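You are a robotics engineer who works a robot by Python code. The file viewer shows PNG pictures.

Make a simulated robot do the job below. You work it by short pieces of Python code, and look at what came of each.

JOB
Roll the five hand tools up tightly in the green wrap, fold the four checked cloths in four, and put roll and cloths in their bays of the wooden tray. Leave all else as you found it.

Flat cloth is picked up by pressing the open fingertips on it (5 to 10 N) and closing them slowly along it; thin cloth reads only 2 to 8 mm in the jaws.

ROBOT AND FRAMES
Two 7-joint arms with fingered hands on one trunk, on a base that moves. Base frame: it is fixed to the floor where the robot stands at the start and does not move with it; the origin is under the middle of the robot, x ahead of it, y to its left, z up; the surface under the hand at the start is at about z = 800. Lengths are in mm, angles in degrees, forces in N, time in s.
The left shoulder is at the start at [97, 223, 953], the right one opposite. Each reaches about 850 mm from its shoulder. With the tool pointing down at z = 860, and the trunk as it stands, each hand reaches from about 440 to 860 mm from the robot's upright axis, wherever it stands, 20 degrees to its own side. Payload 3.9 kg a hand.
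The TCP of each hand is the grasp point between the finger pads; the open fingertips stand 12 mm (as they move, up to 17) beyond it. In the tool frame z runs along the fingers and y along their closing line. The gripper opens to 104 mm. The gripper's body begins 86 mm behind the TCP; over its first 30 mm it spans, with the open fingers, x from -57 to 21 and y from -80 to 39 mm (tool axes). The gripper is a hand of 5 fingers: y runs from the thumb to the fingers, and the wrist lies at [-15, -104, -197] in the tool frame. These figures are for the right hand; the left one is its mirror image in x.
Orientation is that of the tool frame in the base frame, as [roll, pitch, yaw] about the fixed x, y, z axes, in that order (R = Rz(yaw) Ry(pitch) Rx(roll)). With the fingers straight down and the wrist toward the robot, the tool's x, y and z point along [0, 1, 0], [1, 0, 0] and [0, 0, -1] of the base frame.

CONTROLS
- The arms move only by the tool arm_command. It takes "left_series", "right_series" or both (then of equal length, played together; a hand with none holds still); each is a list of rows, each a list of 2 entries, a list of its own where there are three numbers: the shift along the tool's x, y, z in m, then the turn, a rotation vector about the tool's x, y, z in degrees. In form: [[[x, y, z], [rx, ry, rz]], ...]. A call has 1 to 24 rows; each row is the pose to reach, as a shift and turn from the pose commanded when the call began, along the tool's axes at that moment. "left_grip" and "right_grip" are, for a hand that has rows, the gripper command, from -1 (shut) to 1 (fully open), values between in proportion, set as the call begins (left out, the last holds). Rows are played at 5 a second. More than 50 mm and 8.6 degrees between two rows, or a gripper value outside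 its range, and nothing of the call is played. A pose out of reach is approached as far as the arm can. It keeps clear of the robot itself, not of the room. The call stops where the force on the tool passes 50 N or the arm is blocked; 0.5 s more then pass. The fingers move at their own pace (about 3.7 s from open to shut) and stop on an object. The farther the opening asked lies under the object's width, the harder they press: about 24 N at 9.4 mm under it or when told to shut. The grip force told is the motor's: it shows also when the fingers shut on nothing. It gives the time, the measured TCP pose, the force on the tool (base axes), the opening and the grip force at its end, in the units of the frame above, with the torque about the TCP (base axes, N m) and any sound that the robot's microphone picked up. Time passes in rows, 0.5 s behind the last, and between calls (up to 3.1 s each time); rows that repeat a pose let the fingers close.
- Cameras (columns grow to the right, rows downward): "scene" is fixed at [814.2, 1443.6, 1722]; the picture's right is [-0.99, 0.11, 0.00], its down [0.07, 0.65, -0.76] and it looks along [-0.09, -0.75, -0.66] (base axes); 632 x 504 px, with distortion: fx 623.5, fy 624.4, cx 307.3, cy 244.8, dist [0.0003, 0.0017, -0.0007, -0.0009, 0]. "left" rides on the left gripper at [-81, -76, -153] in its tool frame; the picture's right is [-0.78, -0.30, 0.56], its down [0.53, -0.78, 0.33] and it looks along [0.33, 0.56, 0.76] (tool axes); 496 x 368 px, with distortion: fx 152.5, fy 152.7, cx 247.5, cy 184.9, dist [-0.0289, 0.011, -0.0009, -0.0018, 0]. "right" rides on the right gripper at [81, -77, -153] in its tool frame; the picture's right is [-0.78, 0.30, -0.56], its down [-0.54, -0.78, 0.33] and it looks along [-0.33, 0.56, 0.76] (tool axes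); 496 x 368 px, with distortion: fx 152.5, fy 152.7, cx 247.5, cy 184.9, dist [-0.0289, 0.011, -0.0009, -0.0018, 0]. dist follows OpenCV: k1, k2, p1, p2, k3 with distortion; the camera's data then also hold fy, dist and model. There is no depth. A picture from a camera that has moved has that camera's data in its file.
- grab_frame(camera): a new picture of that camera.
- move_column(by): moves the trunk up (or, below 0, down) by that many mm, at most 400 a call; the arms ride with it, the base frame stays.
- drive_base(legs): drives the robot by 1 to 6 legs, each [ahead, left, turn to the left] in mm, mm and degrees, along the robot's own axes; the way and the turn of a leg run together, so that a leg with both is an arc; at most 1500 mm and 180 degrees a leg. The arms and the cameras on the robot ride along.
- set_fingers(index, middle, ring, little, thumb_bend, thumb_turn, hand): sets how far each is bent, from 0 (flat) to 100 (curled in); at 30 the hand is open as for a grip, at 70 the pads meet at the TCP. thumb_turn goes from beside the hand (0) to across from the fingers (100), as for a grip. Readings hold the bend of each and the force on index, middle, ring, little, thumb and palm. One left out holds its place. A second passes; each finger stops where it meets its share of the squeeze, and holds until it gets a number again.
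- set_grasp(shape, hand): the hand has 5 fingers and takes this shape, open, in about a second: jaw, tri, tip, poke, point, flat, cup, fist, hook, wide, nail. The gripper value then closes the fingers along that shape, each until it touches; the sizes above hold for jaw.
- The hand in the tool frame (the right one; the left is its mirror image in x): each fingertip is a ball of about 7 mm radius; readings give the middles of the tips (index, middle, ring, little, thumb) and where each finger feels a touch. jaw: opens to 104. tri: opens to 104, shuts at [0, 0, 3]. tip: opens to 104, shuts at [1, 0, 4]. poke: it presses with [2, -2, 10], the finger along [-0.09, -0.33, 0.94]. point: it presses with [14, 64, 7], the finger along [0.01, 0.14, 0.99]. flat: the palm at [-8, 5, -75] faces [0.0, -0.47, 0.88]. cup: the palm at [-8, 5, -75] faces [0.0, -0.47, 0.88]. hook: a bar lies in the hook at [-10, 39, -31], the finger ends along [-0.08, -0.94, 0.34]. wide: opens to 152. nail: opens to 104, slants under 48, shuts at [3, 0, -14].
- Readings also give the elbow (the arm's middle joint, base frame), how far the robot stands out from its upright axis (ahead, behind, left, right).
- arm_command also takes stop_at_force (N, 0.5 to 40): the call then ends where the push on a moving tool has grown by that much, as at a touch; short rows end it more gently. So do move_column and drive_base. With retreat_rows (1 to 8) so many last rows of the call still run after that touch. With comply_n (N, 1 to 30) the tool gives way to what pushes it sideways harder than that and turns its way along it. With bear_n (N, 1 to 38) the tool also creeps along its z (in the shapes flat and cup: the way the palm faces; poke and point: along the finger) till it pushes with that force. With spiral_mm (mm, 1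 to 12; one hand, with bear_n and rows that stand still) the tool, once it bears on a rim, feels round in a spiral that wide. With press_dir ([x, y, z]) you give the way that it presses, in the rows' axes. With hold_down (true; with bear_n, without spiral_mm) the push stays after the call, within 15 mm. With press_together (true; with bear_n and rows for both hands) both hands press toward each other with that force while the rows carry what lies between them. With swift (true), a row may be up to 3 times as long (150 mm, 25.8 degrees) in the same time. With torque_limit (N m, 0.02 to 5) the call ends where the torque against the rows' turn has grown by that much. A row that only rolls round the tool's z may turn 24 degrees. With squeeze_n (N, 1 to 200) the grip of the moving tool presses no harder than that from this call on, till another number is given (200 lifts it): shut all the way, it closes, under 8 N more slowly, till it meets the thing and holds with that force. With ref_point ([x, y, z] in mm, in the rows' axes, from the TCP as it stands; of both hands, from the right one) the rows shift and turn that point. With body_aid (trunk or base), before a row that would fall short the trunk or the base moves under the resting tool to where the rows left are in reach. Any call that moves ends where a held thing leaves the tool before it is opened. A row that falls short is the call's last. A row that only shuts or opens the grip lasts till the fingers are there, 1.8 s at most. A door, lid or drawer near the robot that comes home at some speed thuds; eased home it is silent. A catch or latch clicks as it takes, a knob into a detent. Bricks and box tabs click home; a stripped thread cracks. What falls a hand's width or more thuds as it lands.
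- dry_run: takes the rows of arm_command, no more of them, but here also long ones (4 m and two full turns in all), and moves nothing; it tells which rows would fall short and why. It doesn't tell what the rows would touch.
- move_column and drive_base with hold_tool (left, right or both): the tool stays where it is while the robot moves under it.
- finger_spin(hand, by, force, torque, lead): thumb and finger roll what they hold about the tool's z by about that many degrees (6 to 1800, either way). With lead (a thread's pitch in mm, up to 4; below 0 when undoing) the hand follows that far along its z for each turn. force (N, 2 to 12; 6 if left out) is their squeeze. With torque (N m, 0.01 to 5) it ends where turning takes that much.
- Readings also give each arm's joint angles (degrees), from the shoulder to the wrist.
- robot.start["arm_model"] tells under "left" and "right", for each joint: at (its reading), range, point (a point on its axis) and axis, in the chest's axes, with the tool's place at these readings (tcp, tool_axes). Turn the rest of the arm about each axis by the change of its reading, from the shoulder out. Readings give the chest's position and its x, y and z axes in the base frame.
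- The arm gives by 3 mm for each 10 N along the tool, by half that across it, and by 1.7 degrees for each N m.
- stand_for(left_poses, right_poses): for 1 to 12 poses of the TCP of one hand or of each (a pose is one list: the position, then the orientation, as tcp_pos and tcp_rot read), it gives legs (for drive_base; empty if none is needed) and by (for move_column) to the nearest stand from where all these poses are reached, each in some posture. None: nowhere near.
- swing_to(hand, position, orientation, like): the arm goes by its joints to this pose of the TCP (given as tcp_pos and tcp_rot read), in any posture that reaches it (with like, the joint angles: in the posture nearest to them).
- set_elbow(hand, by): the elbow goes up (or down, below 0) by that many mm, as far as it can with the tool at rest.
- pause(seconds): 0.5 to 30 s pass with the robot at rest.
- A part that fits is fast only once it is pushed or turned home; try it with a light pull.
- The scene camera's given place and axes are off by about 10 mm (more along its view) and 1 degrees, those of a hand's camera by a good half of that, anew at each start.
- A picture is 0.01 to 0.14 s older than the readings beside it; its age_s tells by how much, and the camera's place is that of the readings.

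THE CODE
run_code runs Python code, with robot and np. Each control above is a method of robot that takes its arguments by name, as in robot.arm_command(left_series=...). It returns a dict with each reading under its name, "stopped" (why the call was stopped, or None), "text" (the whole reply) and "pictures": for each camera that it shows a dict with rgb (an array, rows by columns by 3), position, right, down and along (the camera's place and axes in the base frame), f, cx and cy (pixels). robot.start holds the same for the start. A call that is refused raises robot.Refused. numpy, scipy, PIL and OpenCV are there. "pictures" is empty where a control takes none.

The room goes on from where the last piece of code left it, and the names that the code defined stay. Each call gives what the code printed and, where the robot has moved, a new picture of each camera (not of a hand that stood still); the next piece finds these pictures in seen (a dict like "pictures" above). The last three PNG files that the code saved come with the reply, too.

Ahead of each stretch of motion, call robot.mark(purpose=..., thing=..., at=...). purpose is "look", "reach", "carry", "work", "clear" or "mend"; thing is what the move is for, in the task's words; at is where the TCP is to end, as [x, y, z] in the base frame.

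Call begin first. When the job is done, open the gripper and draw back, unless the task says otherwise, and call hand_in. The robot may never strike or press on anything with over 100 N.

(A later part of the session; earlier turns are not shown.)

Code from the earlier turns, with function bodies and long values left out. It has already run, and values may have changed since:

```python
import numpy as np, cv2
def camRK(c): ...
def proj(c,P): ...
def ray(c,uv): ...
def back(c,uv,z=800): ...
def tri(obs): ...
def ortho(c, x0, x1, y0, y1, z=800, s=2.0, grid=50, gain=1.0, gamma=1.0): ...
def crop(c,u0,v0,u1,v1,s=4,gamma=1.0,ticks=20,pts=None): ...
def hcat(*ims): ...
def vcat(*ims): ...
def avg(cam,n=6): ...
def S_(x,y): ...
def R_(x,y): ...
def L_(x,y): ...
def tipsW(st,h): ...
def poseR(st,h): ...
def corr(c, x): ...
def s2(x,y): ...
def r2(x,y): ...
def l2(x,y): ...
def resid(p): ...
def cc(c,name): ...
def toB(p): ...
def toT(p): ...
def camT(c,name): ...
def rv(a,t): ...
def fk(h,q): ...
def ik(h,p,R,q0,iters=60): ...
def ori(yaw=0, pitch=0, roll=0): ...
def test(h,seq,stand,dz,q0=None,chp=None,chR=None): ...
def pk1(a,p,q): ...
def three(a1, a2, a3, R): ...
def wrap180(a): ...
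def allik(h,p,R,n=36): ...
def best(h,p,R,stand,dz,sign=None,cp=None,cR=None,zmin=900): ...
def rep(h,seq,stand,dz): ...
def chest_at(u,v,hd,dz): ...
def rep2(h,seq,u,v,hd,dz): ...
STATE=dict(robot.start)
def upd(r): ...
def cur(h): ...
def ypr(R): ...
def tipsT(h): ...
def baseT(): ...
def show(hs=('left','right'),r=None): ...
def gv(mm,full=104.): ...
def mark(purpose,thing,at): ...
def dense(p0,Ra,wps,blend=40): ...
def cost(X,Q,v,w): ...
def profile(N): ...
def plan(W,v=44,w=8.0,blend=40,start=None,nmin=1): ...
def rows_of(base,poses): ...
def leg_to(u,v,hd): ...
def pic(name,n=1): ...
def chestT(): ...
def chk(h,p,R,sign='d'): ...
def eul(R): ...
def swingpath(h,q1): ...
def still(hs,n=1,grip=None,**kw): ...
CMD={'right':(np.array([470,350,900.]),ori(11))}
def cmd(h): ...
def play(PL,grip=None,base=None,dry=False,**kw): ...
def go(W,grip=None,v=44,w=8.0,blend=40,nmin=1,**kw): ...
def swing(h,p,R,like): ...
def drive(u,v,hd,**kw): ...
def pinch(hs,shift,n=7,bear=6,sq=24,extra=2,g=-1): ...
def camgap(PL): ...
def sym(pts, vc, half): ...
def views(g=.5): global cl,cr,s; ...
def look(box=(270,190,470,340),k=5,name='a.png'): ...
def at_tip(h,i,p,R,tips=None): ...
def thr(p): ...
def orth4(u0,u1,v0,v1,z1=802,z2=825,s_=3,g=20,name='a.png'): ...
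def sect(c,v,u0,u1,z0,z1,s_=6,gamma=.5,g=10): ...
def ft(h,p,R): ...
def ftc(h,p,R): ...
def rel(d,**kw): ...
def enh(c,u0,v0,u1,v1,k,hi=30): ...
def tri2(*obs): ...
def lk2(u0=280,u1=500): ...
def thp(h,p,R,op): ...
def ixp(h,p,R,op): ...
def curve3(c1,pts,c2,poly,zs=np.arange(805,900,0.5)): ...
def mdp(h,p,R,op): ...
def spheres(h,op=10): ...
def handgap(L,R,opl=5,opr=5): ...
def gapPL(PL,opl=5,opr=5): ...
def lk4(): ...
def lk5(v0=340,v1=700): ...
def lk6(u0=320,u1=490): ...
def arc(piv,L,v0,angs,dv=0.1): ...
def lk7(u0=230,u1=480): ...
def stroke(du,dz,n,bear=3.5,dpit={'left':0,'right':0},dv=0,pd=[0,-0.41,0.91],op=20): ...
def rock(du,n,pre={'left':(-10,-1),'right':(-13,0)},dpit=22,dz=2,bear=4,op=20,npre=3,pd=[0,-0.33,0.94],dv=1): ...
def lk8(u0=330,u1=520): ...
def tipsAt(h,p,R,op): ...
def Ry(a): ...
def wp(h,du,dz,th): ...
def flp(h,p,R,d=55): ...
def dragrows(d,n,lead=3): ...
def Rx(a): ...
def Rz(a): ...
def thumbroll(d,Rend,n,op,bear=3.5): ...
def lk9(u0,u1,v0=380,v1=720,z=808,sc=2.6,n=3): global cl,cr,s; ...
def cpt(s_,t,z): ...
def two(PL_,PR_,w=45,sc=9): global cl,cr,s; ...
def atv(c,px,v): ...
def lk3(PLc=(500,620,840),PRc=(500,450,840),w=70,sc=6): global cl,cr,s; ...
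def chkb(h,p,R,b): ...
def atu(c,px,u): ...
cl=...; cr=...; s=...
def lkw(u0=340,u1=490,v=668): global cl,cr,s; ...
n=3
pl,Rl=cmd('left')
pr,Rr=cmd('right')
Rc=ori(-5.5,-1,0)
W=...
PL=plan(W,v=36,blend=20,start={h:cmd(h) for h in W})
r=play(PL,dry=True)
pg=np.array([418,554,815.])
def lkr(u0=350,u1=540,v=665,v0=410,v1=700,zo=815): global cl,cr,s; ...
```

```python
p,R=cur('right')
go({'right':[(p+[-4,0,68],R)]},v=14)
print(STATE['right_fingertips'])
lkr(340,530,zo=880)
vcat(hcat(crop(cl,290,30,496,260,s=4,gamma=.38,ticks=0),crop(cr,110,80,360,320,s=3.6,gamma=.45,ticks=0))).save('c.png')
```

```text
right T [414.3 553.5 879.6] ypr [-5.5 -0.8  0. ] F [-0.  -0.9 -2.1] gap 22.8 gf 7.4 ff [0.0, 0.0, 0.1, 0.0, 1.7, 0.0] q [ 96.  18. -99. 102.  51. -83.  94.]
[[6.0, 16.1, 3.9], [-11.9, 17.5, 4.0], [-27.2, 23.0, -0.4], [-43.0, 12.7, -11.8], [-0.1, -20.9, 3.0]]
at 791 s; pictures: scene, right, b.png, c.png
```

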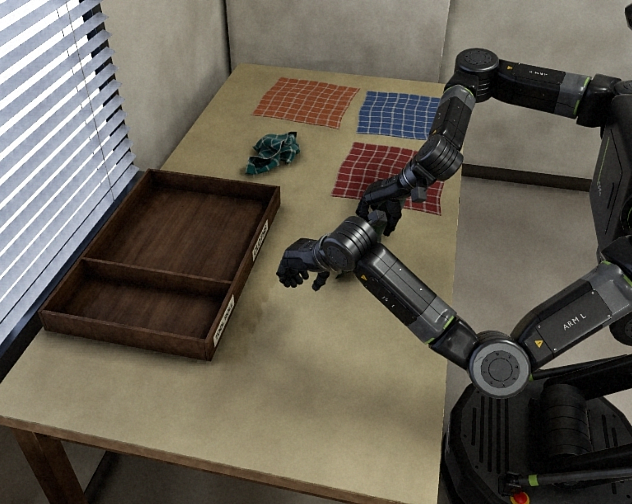

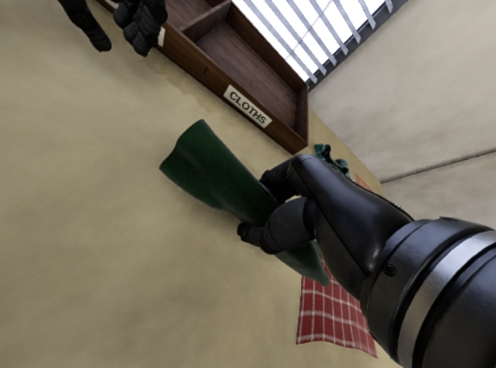

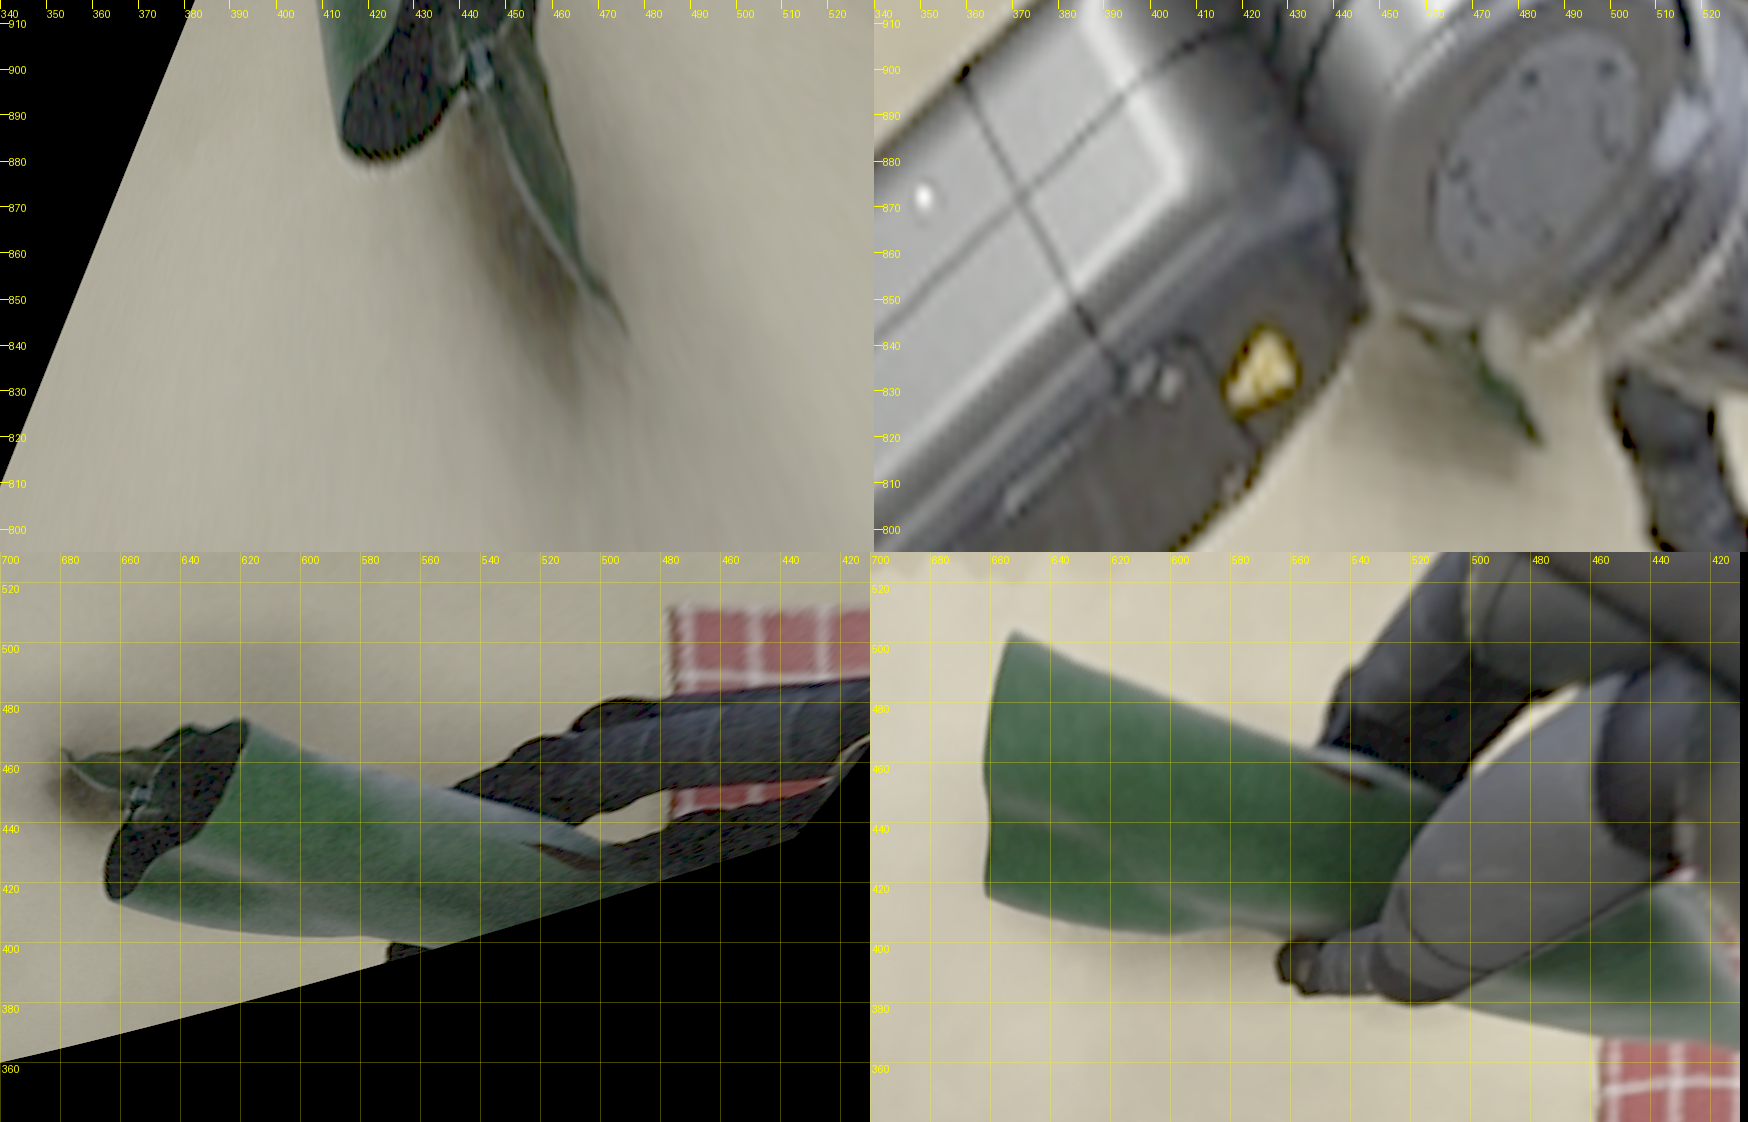

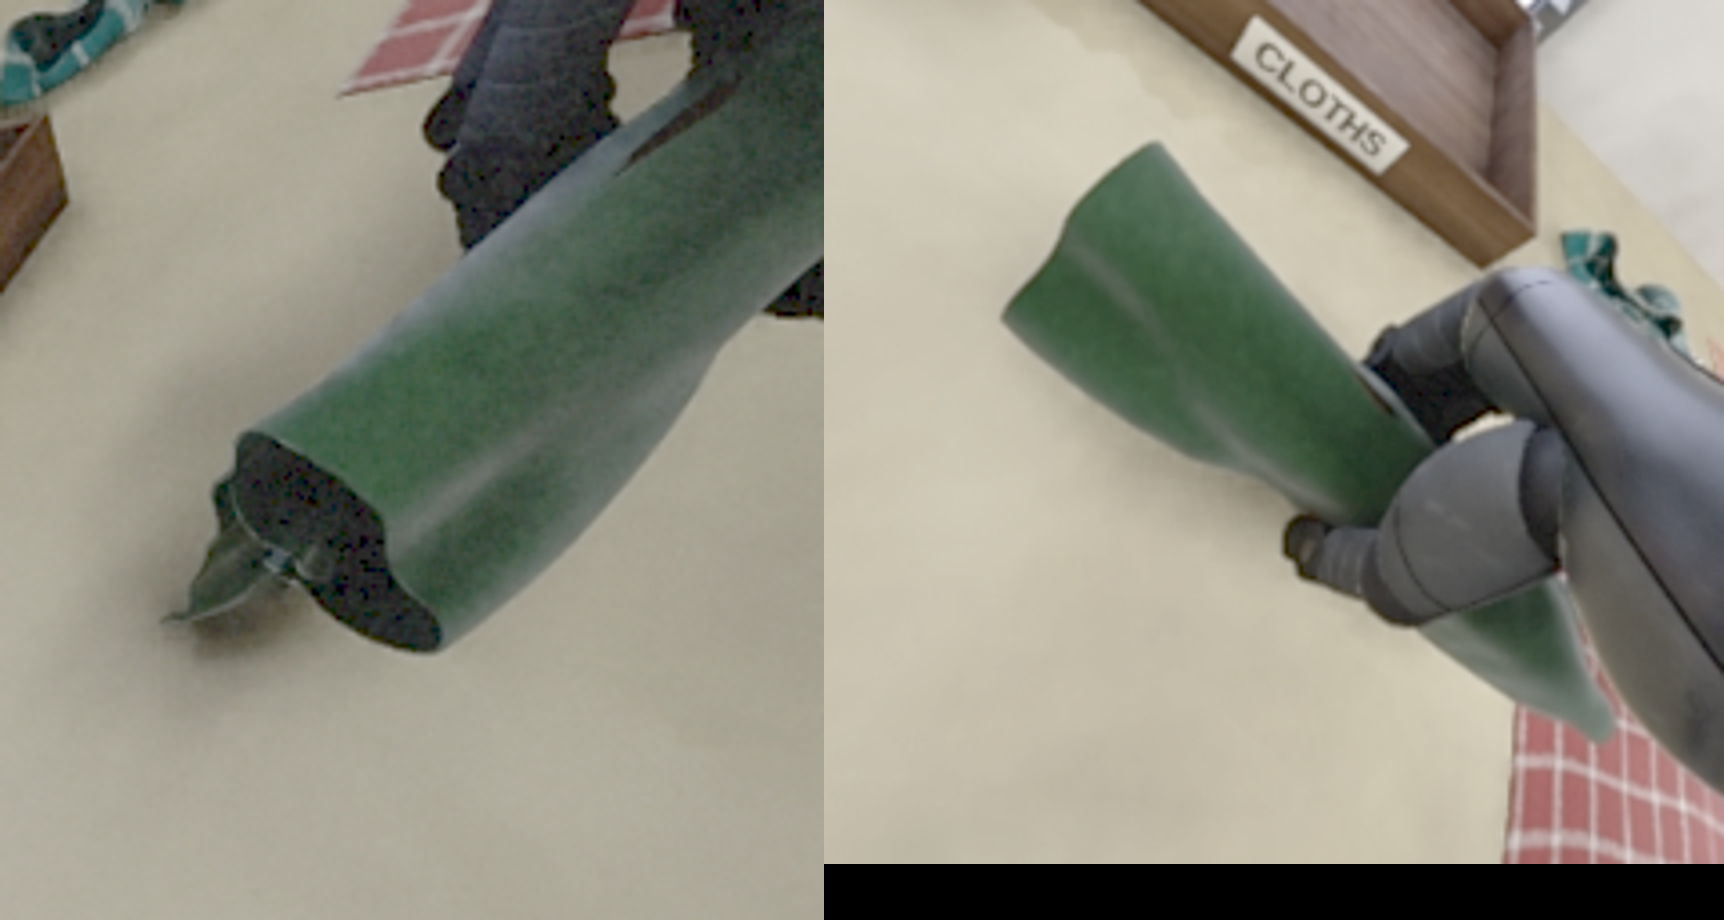

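```python
go({'right':[(np.array([400,554,897.]),ori(-5.5,22,0))]},v=14,w=6)
s=pic('scene',6); cl=pic('left',6); cr=pic('right',6)
vcat(hcat(sect(cl,660,340,530,795,955,s_=4.6,gamma=.36),crop(cl,290,30,496,260,s=3.3,gamma=.38,ticks=20)),hcat(crop(s,330,180,450,300,s=6,gamma=.42,ticks=20),crop(cr,110,80,360,320,s=3,gamma=.45,ticks=20))).save('b.png')
```

```text
right T [399.2 554.  895.3] ypr [-5.5 22.1  0.2] F [ 0.6 -0.1 -1.2] gap 22.8 gf 7.7 ff [0.0, 0.0, 0.1, 0.0, 1.3, 0.0] q [ 96.  17. -92.  88.  76. -85.  77.]
at 792 s; pictures: scene, right, b.png
```

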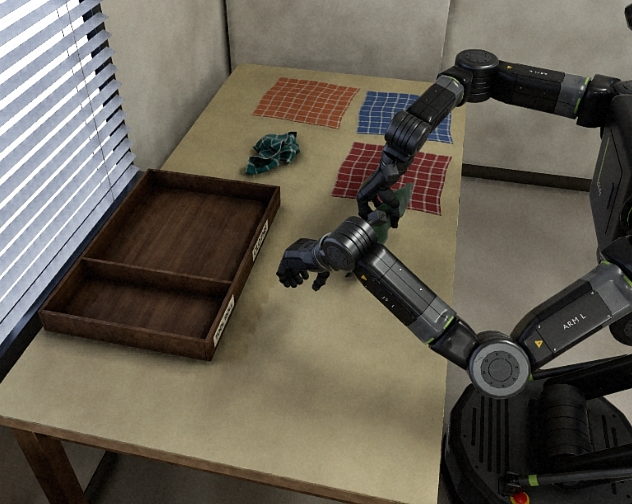

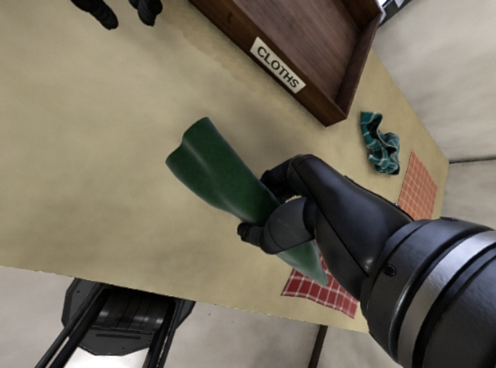

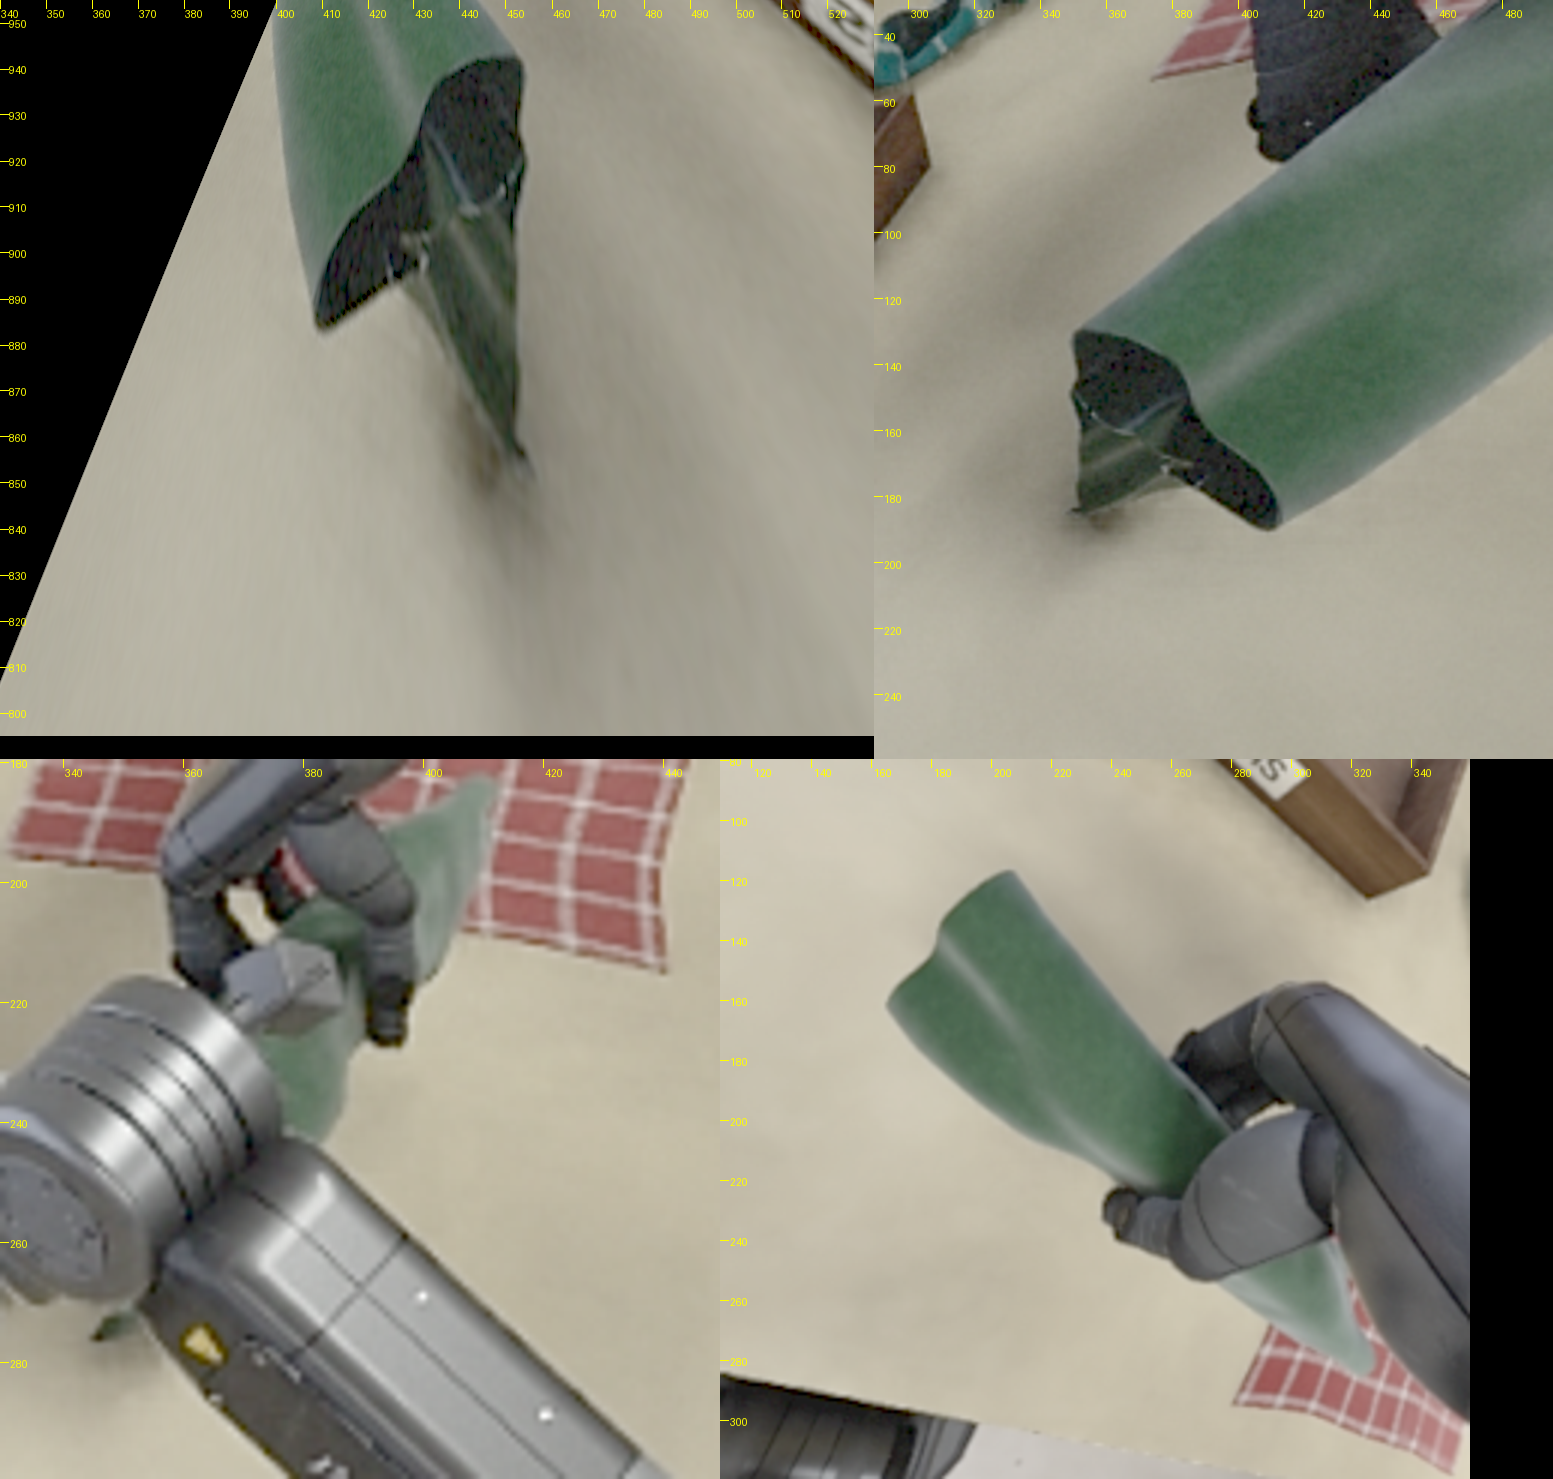

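```python
print('tail corner',tri2((cl,349,184.5),(s,345,275.5)))
print('top',tri2((cl,352,129.5),(cr,206,117)),'low',tri2((cl,411,190),(cr,165,161)))
print('right end',tri2((s,409,182),(cr,323,283)))
```

```text
tail corner (array([467.1, 637.3, 804.2]), [0.8, 0.8])
top (array([459.2, 645.8, 926. ]), [0.1, 0.1]) low (array([409.9, 661.9, 889. ]), [1.5, 1.5])
right end (array([362. , 451.4, 940.4]), [2.6, 2.6])
at 792 s; pictures: none, as the robot has not moved
```

```python
W={'right':[(np.array([448,554,890.]),ori(-2,22,3)),(np.array([492,554,864.]),ori(1,14,4)),(np.array([522,554,838.]),ori(2,0,3)),(np.array([536,554,824.]),ori(2,-12,2))]}
PL=plan(W,v=16,w=6,blend=20,start={'right':cmd('right')}); print(gapPL(PL,18,23)); r=play(PL,dry=True)
if 'every row is in reach' in r['text']:
    mark('work','tuck the tail under the roll',[536,554,818])
    play(PL)
    def lkr(u0=350,u1=540,v=665,v0=410,v1=700,zo=815):
        global s,cl,cr
        s=pic('scene',6); cl=pic('left',6); cr=pic('right',6)
        vcat(hcat(sect(cl,v,u0,u1,795,915,s_=4.6,gamma=.36),crop(cr,110,80,370,330,s=2.6,gamma=.45,ticks=0)),hcat(ortho(cl,u0,u1,v0,v1,z=zo,s=3,gamma=.4,grid=20),ortho(cr,u0,u1,v0,v1,z=zo,s=3,gamma=.45,grid=20))).save('b.png')
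    lkr(420,610,zo=806)
```

```text
(np.float64(69.8), 34, 34)
dry 13 every row is in reach
right fingertips at the last pose, as now bent (base frame): [[698.0, 363.0, 822.0], [694.0, 346.0, 822.0], [695.0, 329.0, 827.0], [678.0, 317.0, 836.0], [662.0, 368.0, 815.0]]
right T [535.2 554.9 822.9] ypr [  2.  -12.2   2. ] F [-0.4 -0.9 -1.5] gap 22.8 gf 7.1 ff [0.1, 0.0, 0.0, 0.1, 1.1, 0.0] q [  87.   16. -101.   80.   34.  -59.   84.]
at 795 s; pictures: scene, right, b.png
```

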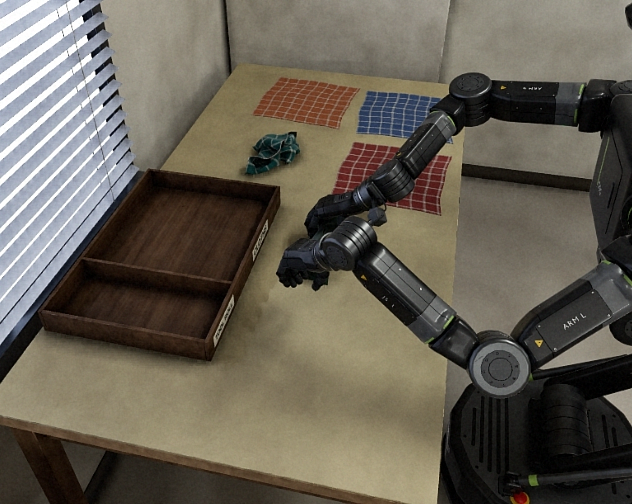

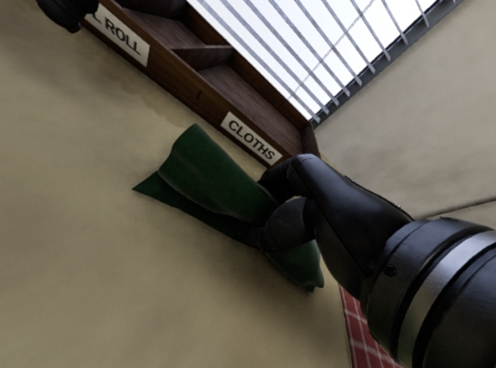

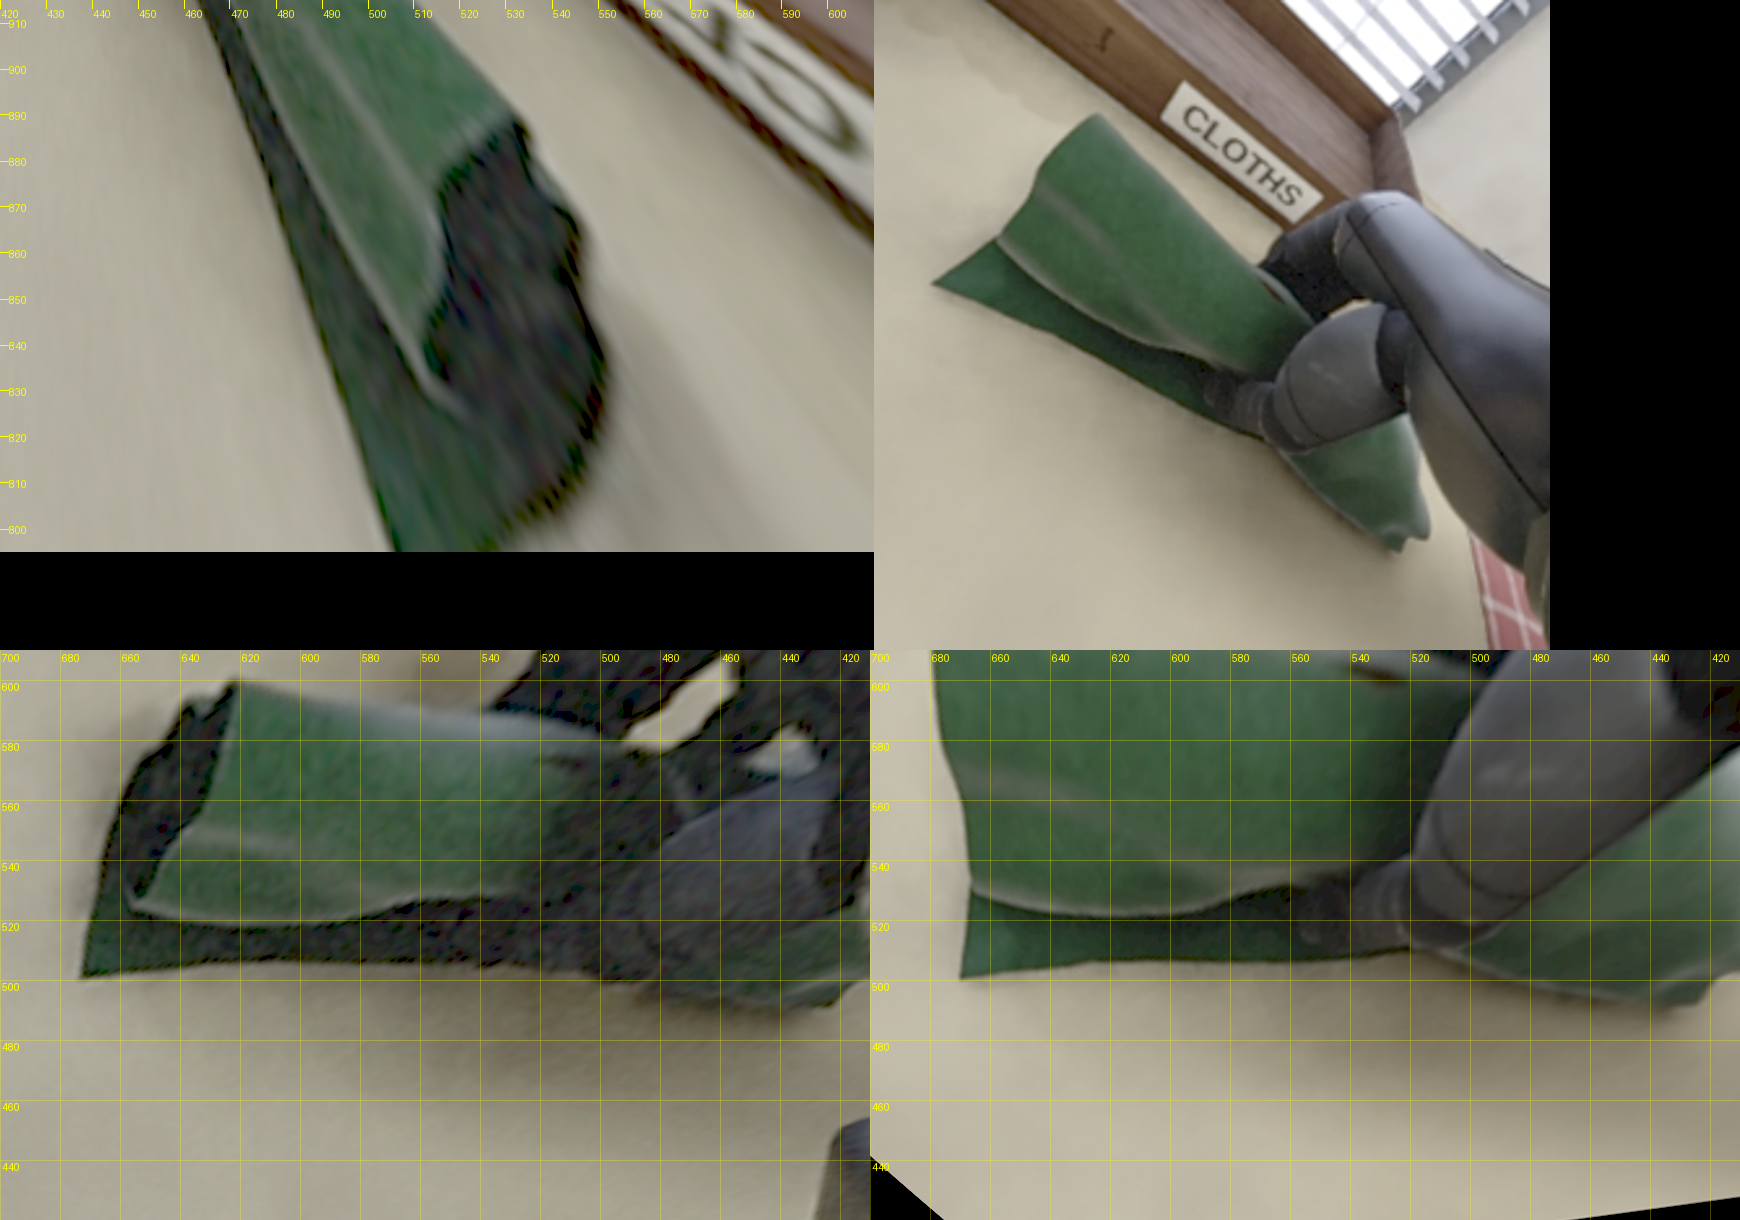

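```python
Rq=ori(2,-20,1)
go({'right':[thp('right',(517,555,811.5),Rq,23)]},v=5,w=4,stop_at_force=4.5)
print(tipsT('right'))
mark('clear','let go of the roll',[520,555,880])
n=8
PL={'right':[thp('right',(517-33*f,555,812+2*f),ori(2,-20+8*f,1),23+41*f) for f in np.minimum(1,np.arange(1,n+2)/n)]}
play(PL,grip={'right':gv(64)})
print(tipsT('right'))
lkr(420,610,zo=812)
```

```text
right T [533.7 555.1 820.2] ypr [  1.9 -20.    1. ] F [-1.  -1.4  0.1] gap 22.8 gf 6.8 ff [0.0, 0.0, 0.0, 0.1, 1.0, 0.1] q [  84.   16. -102.   84.   20.  -62.   92.]
[[549.9 561.7 822.1]
 [549.9 545.3 822.8]
 [555.6 528.5 828. ]
 [543.2 512.2 835. ]
 [515.1 554.4 810.2]]
right T [522.3 556.4 823.9] ypr [  1.8 -12.2   1.3] F [-0.5 -0.6 -0.5] gap 65.5 gf 0.1 ff [0.1, 0.0, 0.0, 0.0, 0.0, 0.1] q [  87.   16. -101.   83.   33.  -62.   86.]
[[562.  563.3 828.4]
 [561.3 548.2 827.9]
 [561.3 530.4 830.9]
 [562.9 515.5 843. ]
 [483.8 554.7 811.9]]
at 799 s; pictures: scene, right, b.png
```

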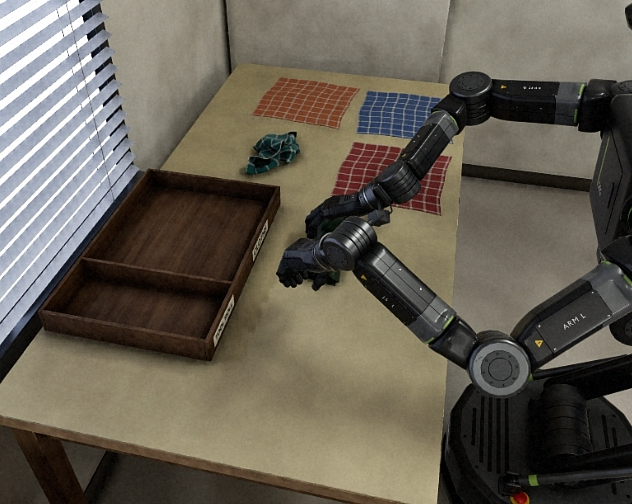

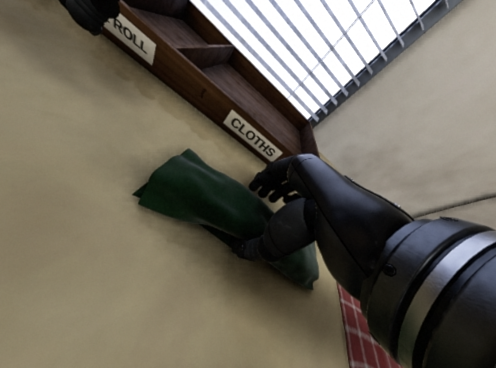

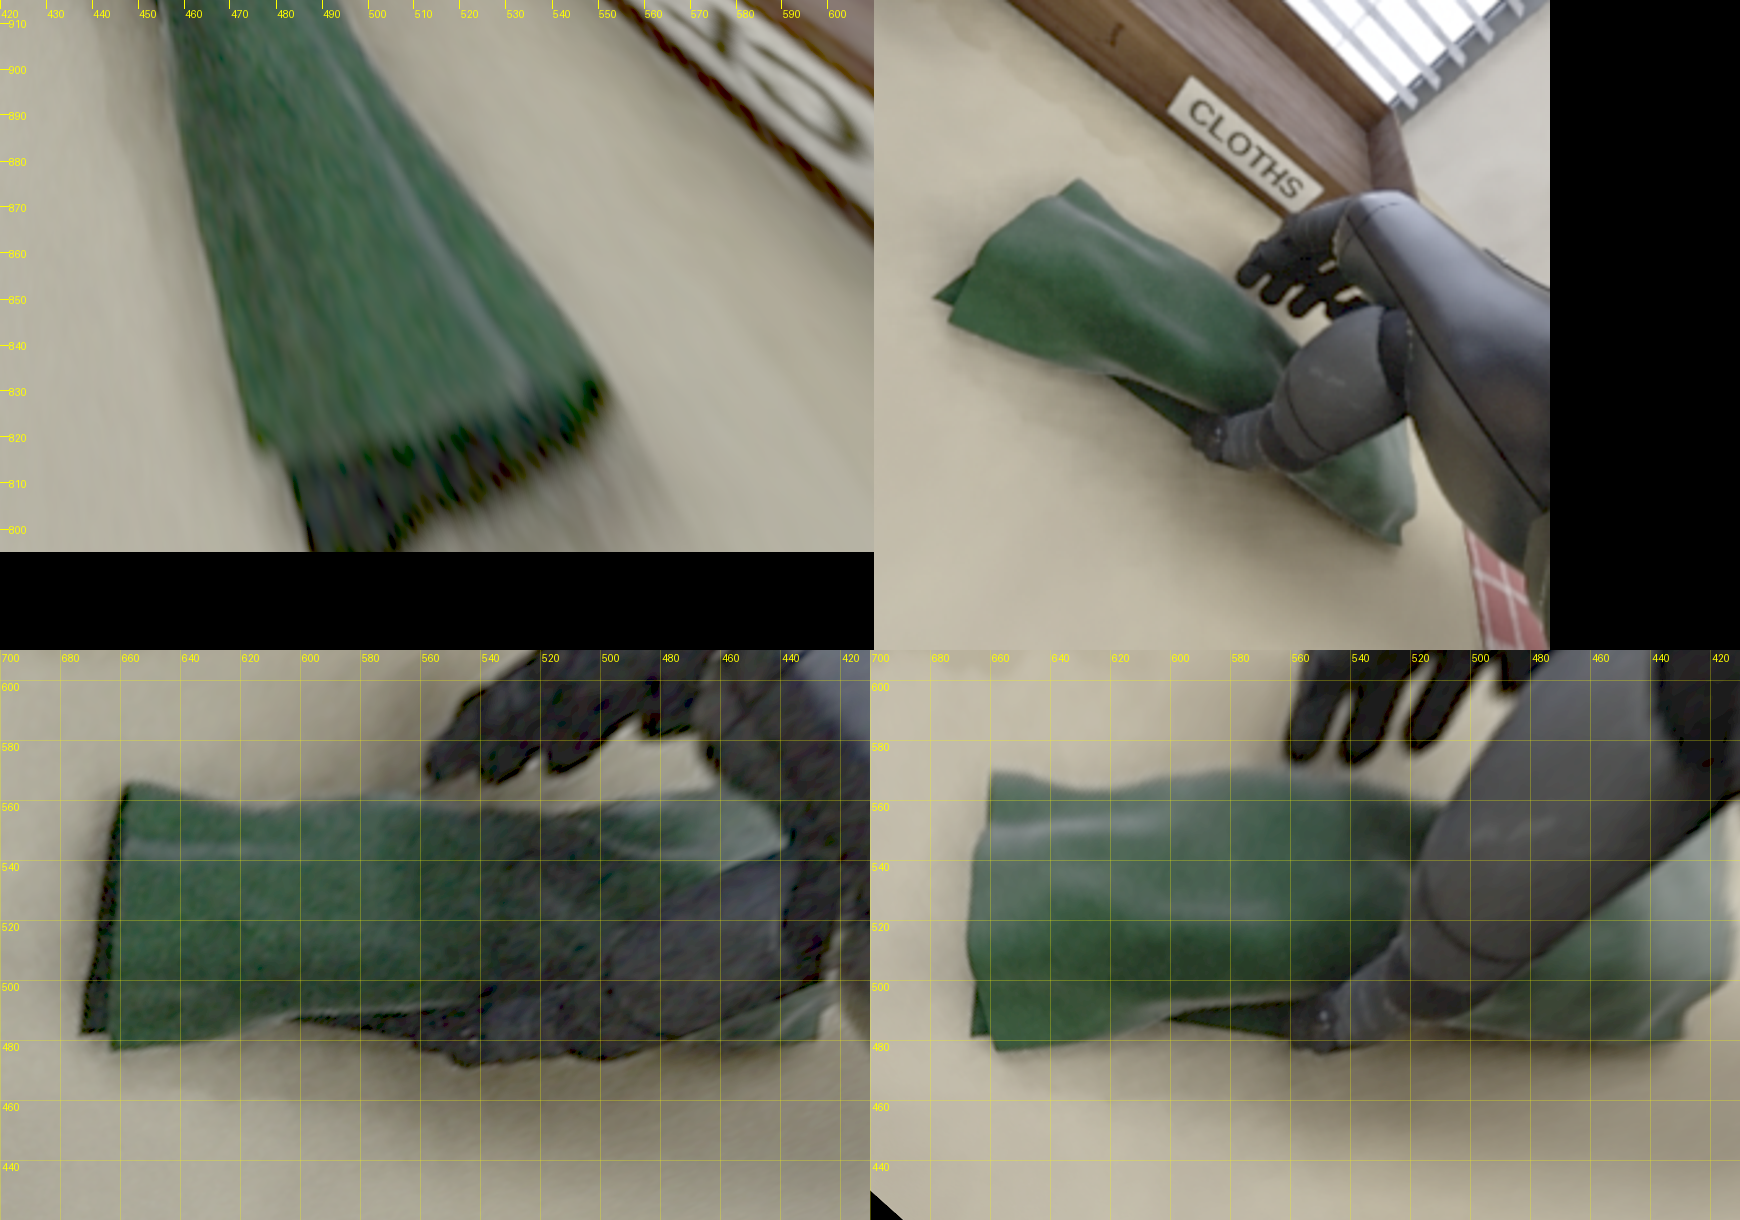

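```python
p,R=cmd('right')
W={'right':[(p+[-2,0,40],R),(np.array([470,330,930.]),ori(10,-15,5))],'left':[(np.array([470,790,900.]),ori(-30,-20,-5)),(np.array([400,800,920.]),ori(-25,-25,-5))]}
PL=plan(W,v=40,start={h:cmd(h) for h in W}); r=play(PL,dry=True)
play(PL)
s=pic('scene',8); cl=pic('left',8); cr=pic('right',8)
c=proj(s,np.array([[520,550,815.]]))[0]; a=proj(cl,np.array([[520,600,815.]]))[0]; b=proj(cr,np.array([[520,500,815.]]))[0]
vcat(hcat(crop(s,int(c[0])-40,int(c[1])-50,int(c[0])+40,int(c[1])+50,s=8,gamma=.42,ticks=0),ortho(s,440,600,400,700,z=812,s=3.5,gamma=.42,grid=20)),hcat(crop(cl,int(a[0])-55,int(a[1])-50,int(a[0])+55,int(a[1])+50,s=8,gamma=.38,ticks=0),crop(cr,max(0,int(b[0])-55),int(b[1])-50,int(b[0])+55,int(b[1])+50,s=8,gamma=.42,ticks=0))).save('b.png')
```

```text
dry 9 every row is in reach
left fingertips at the last pose, as now bent (base frame): [[636.0, 621.0, 923.0], [648.0, 633.0, 922.0], [659.0, 645.0, 925.0], [668.0, 660.0, 935.0], [618.0, 646.0, 910.0]]
right fingertips at the last pose, as now bent (base frame): [[588.0, 169.0, 935.0], [585.0, 153.0, 933.0], [582.0, 137.0, 936.0], [580.0, 121.0, 947.0], [511.0, 174.0, 915.0]]
right T [468.9 329.5 928.4] ypr [  9.6 -14.9   5. ] F [-0.3 -0.5 -0.6] gap 65.5 gf 0.0 ff [0.0, 0.1, 0.0, 0.1, 0.0, 0.0] q [  99.   61. -100.  109.   50.  -43.   59.]
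left T [400.7 799.3 920. ] ypr [-25.1 -24.7  -5. ] F [ 0.1 -0.2  0.5] gap 17.8 gf 0.0 ff [0.0, 0.0, 0.0, 0.0, 0.0, 0.0] q [ 20.  44.  -4. 121.  56. -61.   4.]
at 802 s; pictures: scene, right, left, b.png
```

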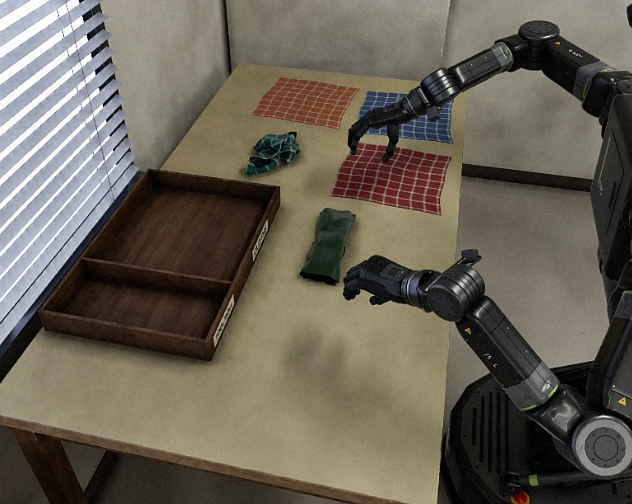

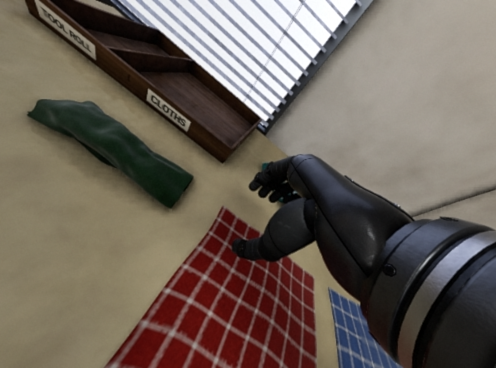

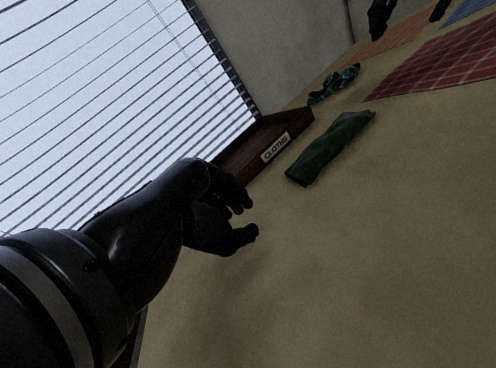

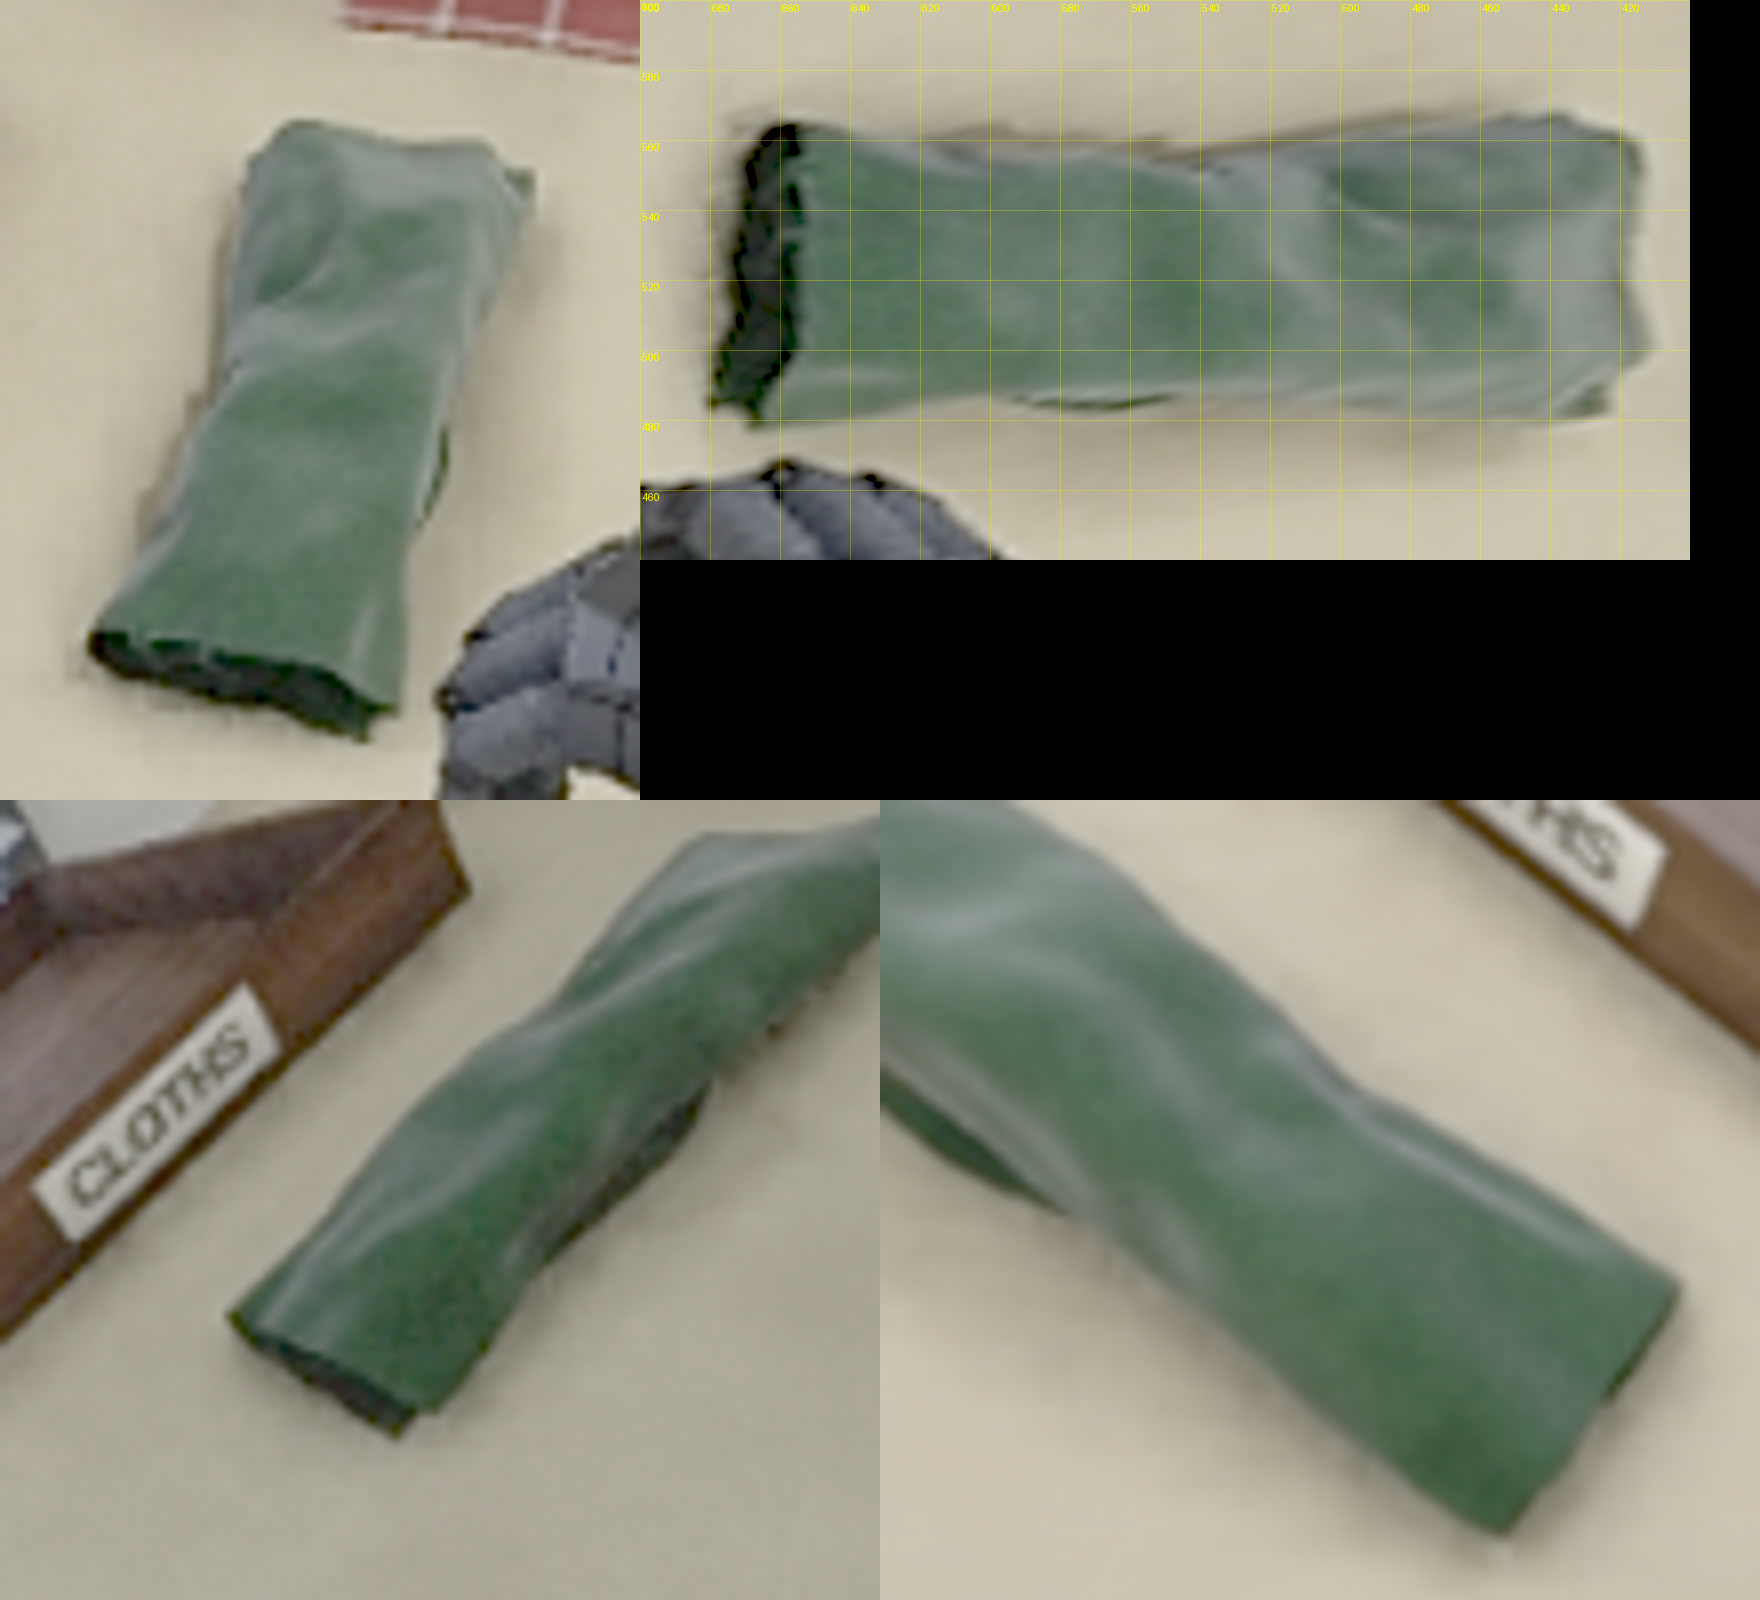

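```python
s=pic('scene',10)
ortho(s,230,1050,-380,950,z=802,s=1.35,gamma=.5,grid=50).save('b.png')
hcat(ortho(s,250,580,50,390,z=802.5,s=2.8,gamma=.5,grid=20),ortho(cr,250,580,50,390,z=802.5,s=2.8,gamma=.5,grid=20)).save('c.png')
```

```text
at 802 s; pictures: b.png, c.png
```

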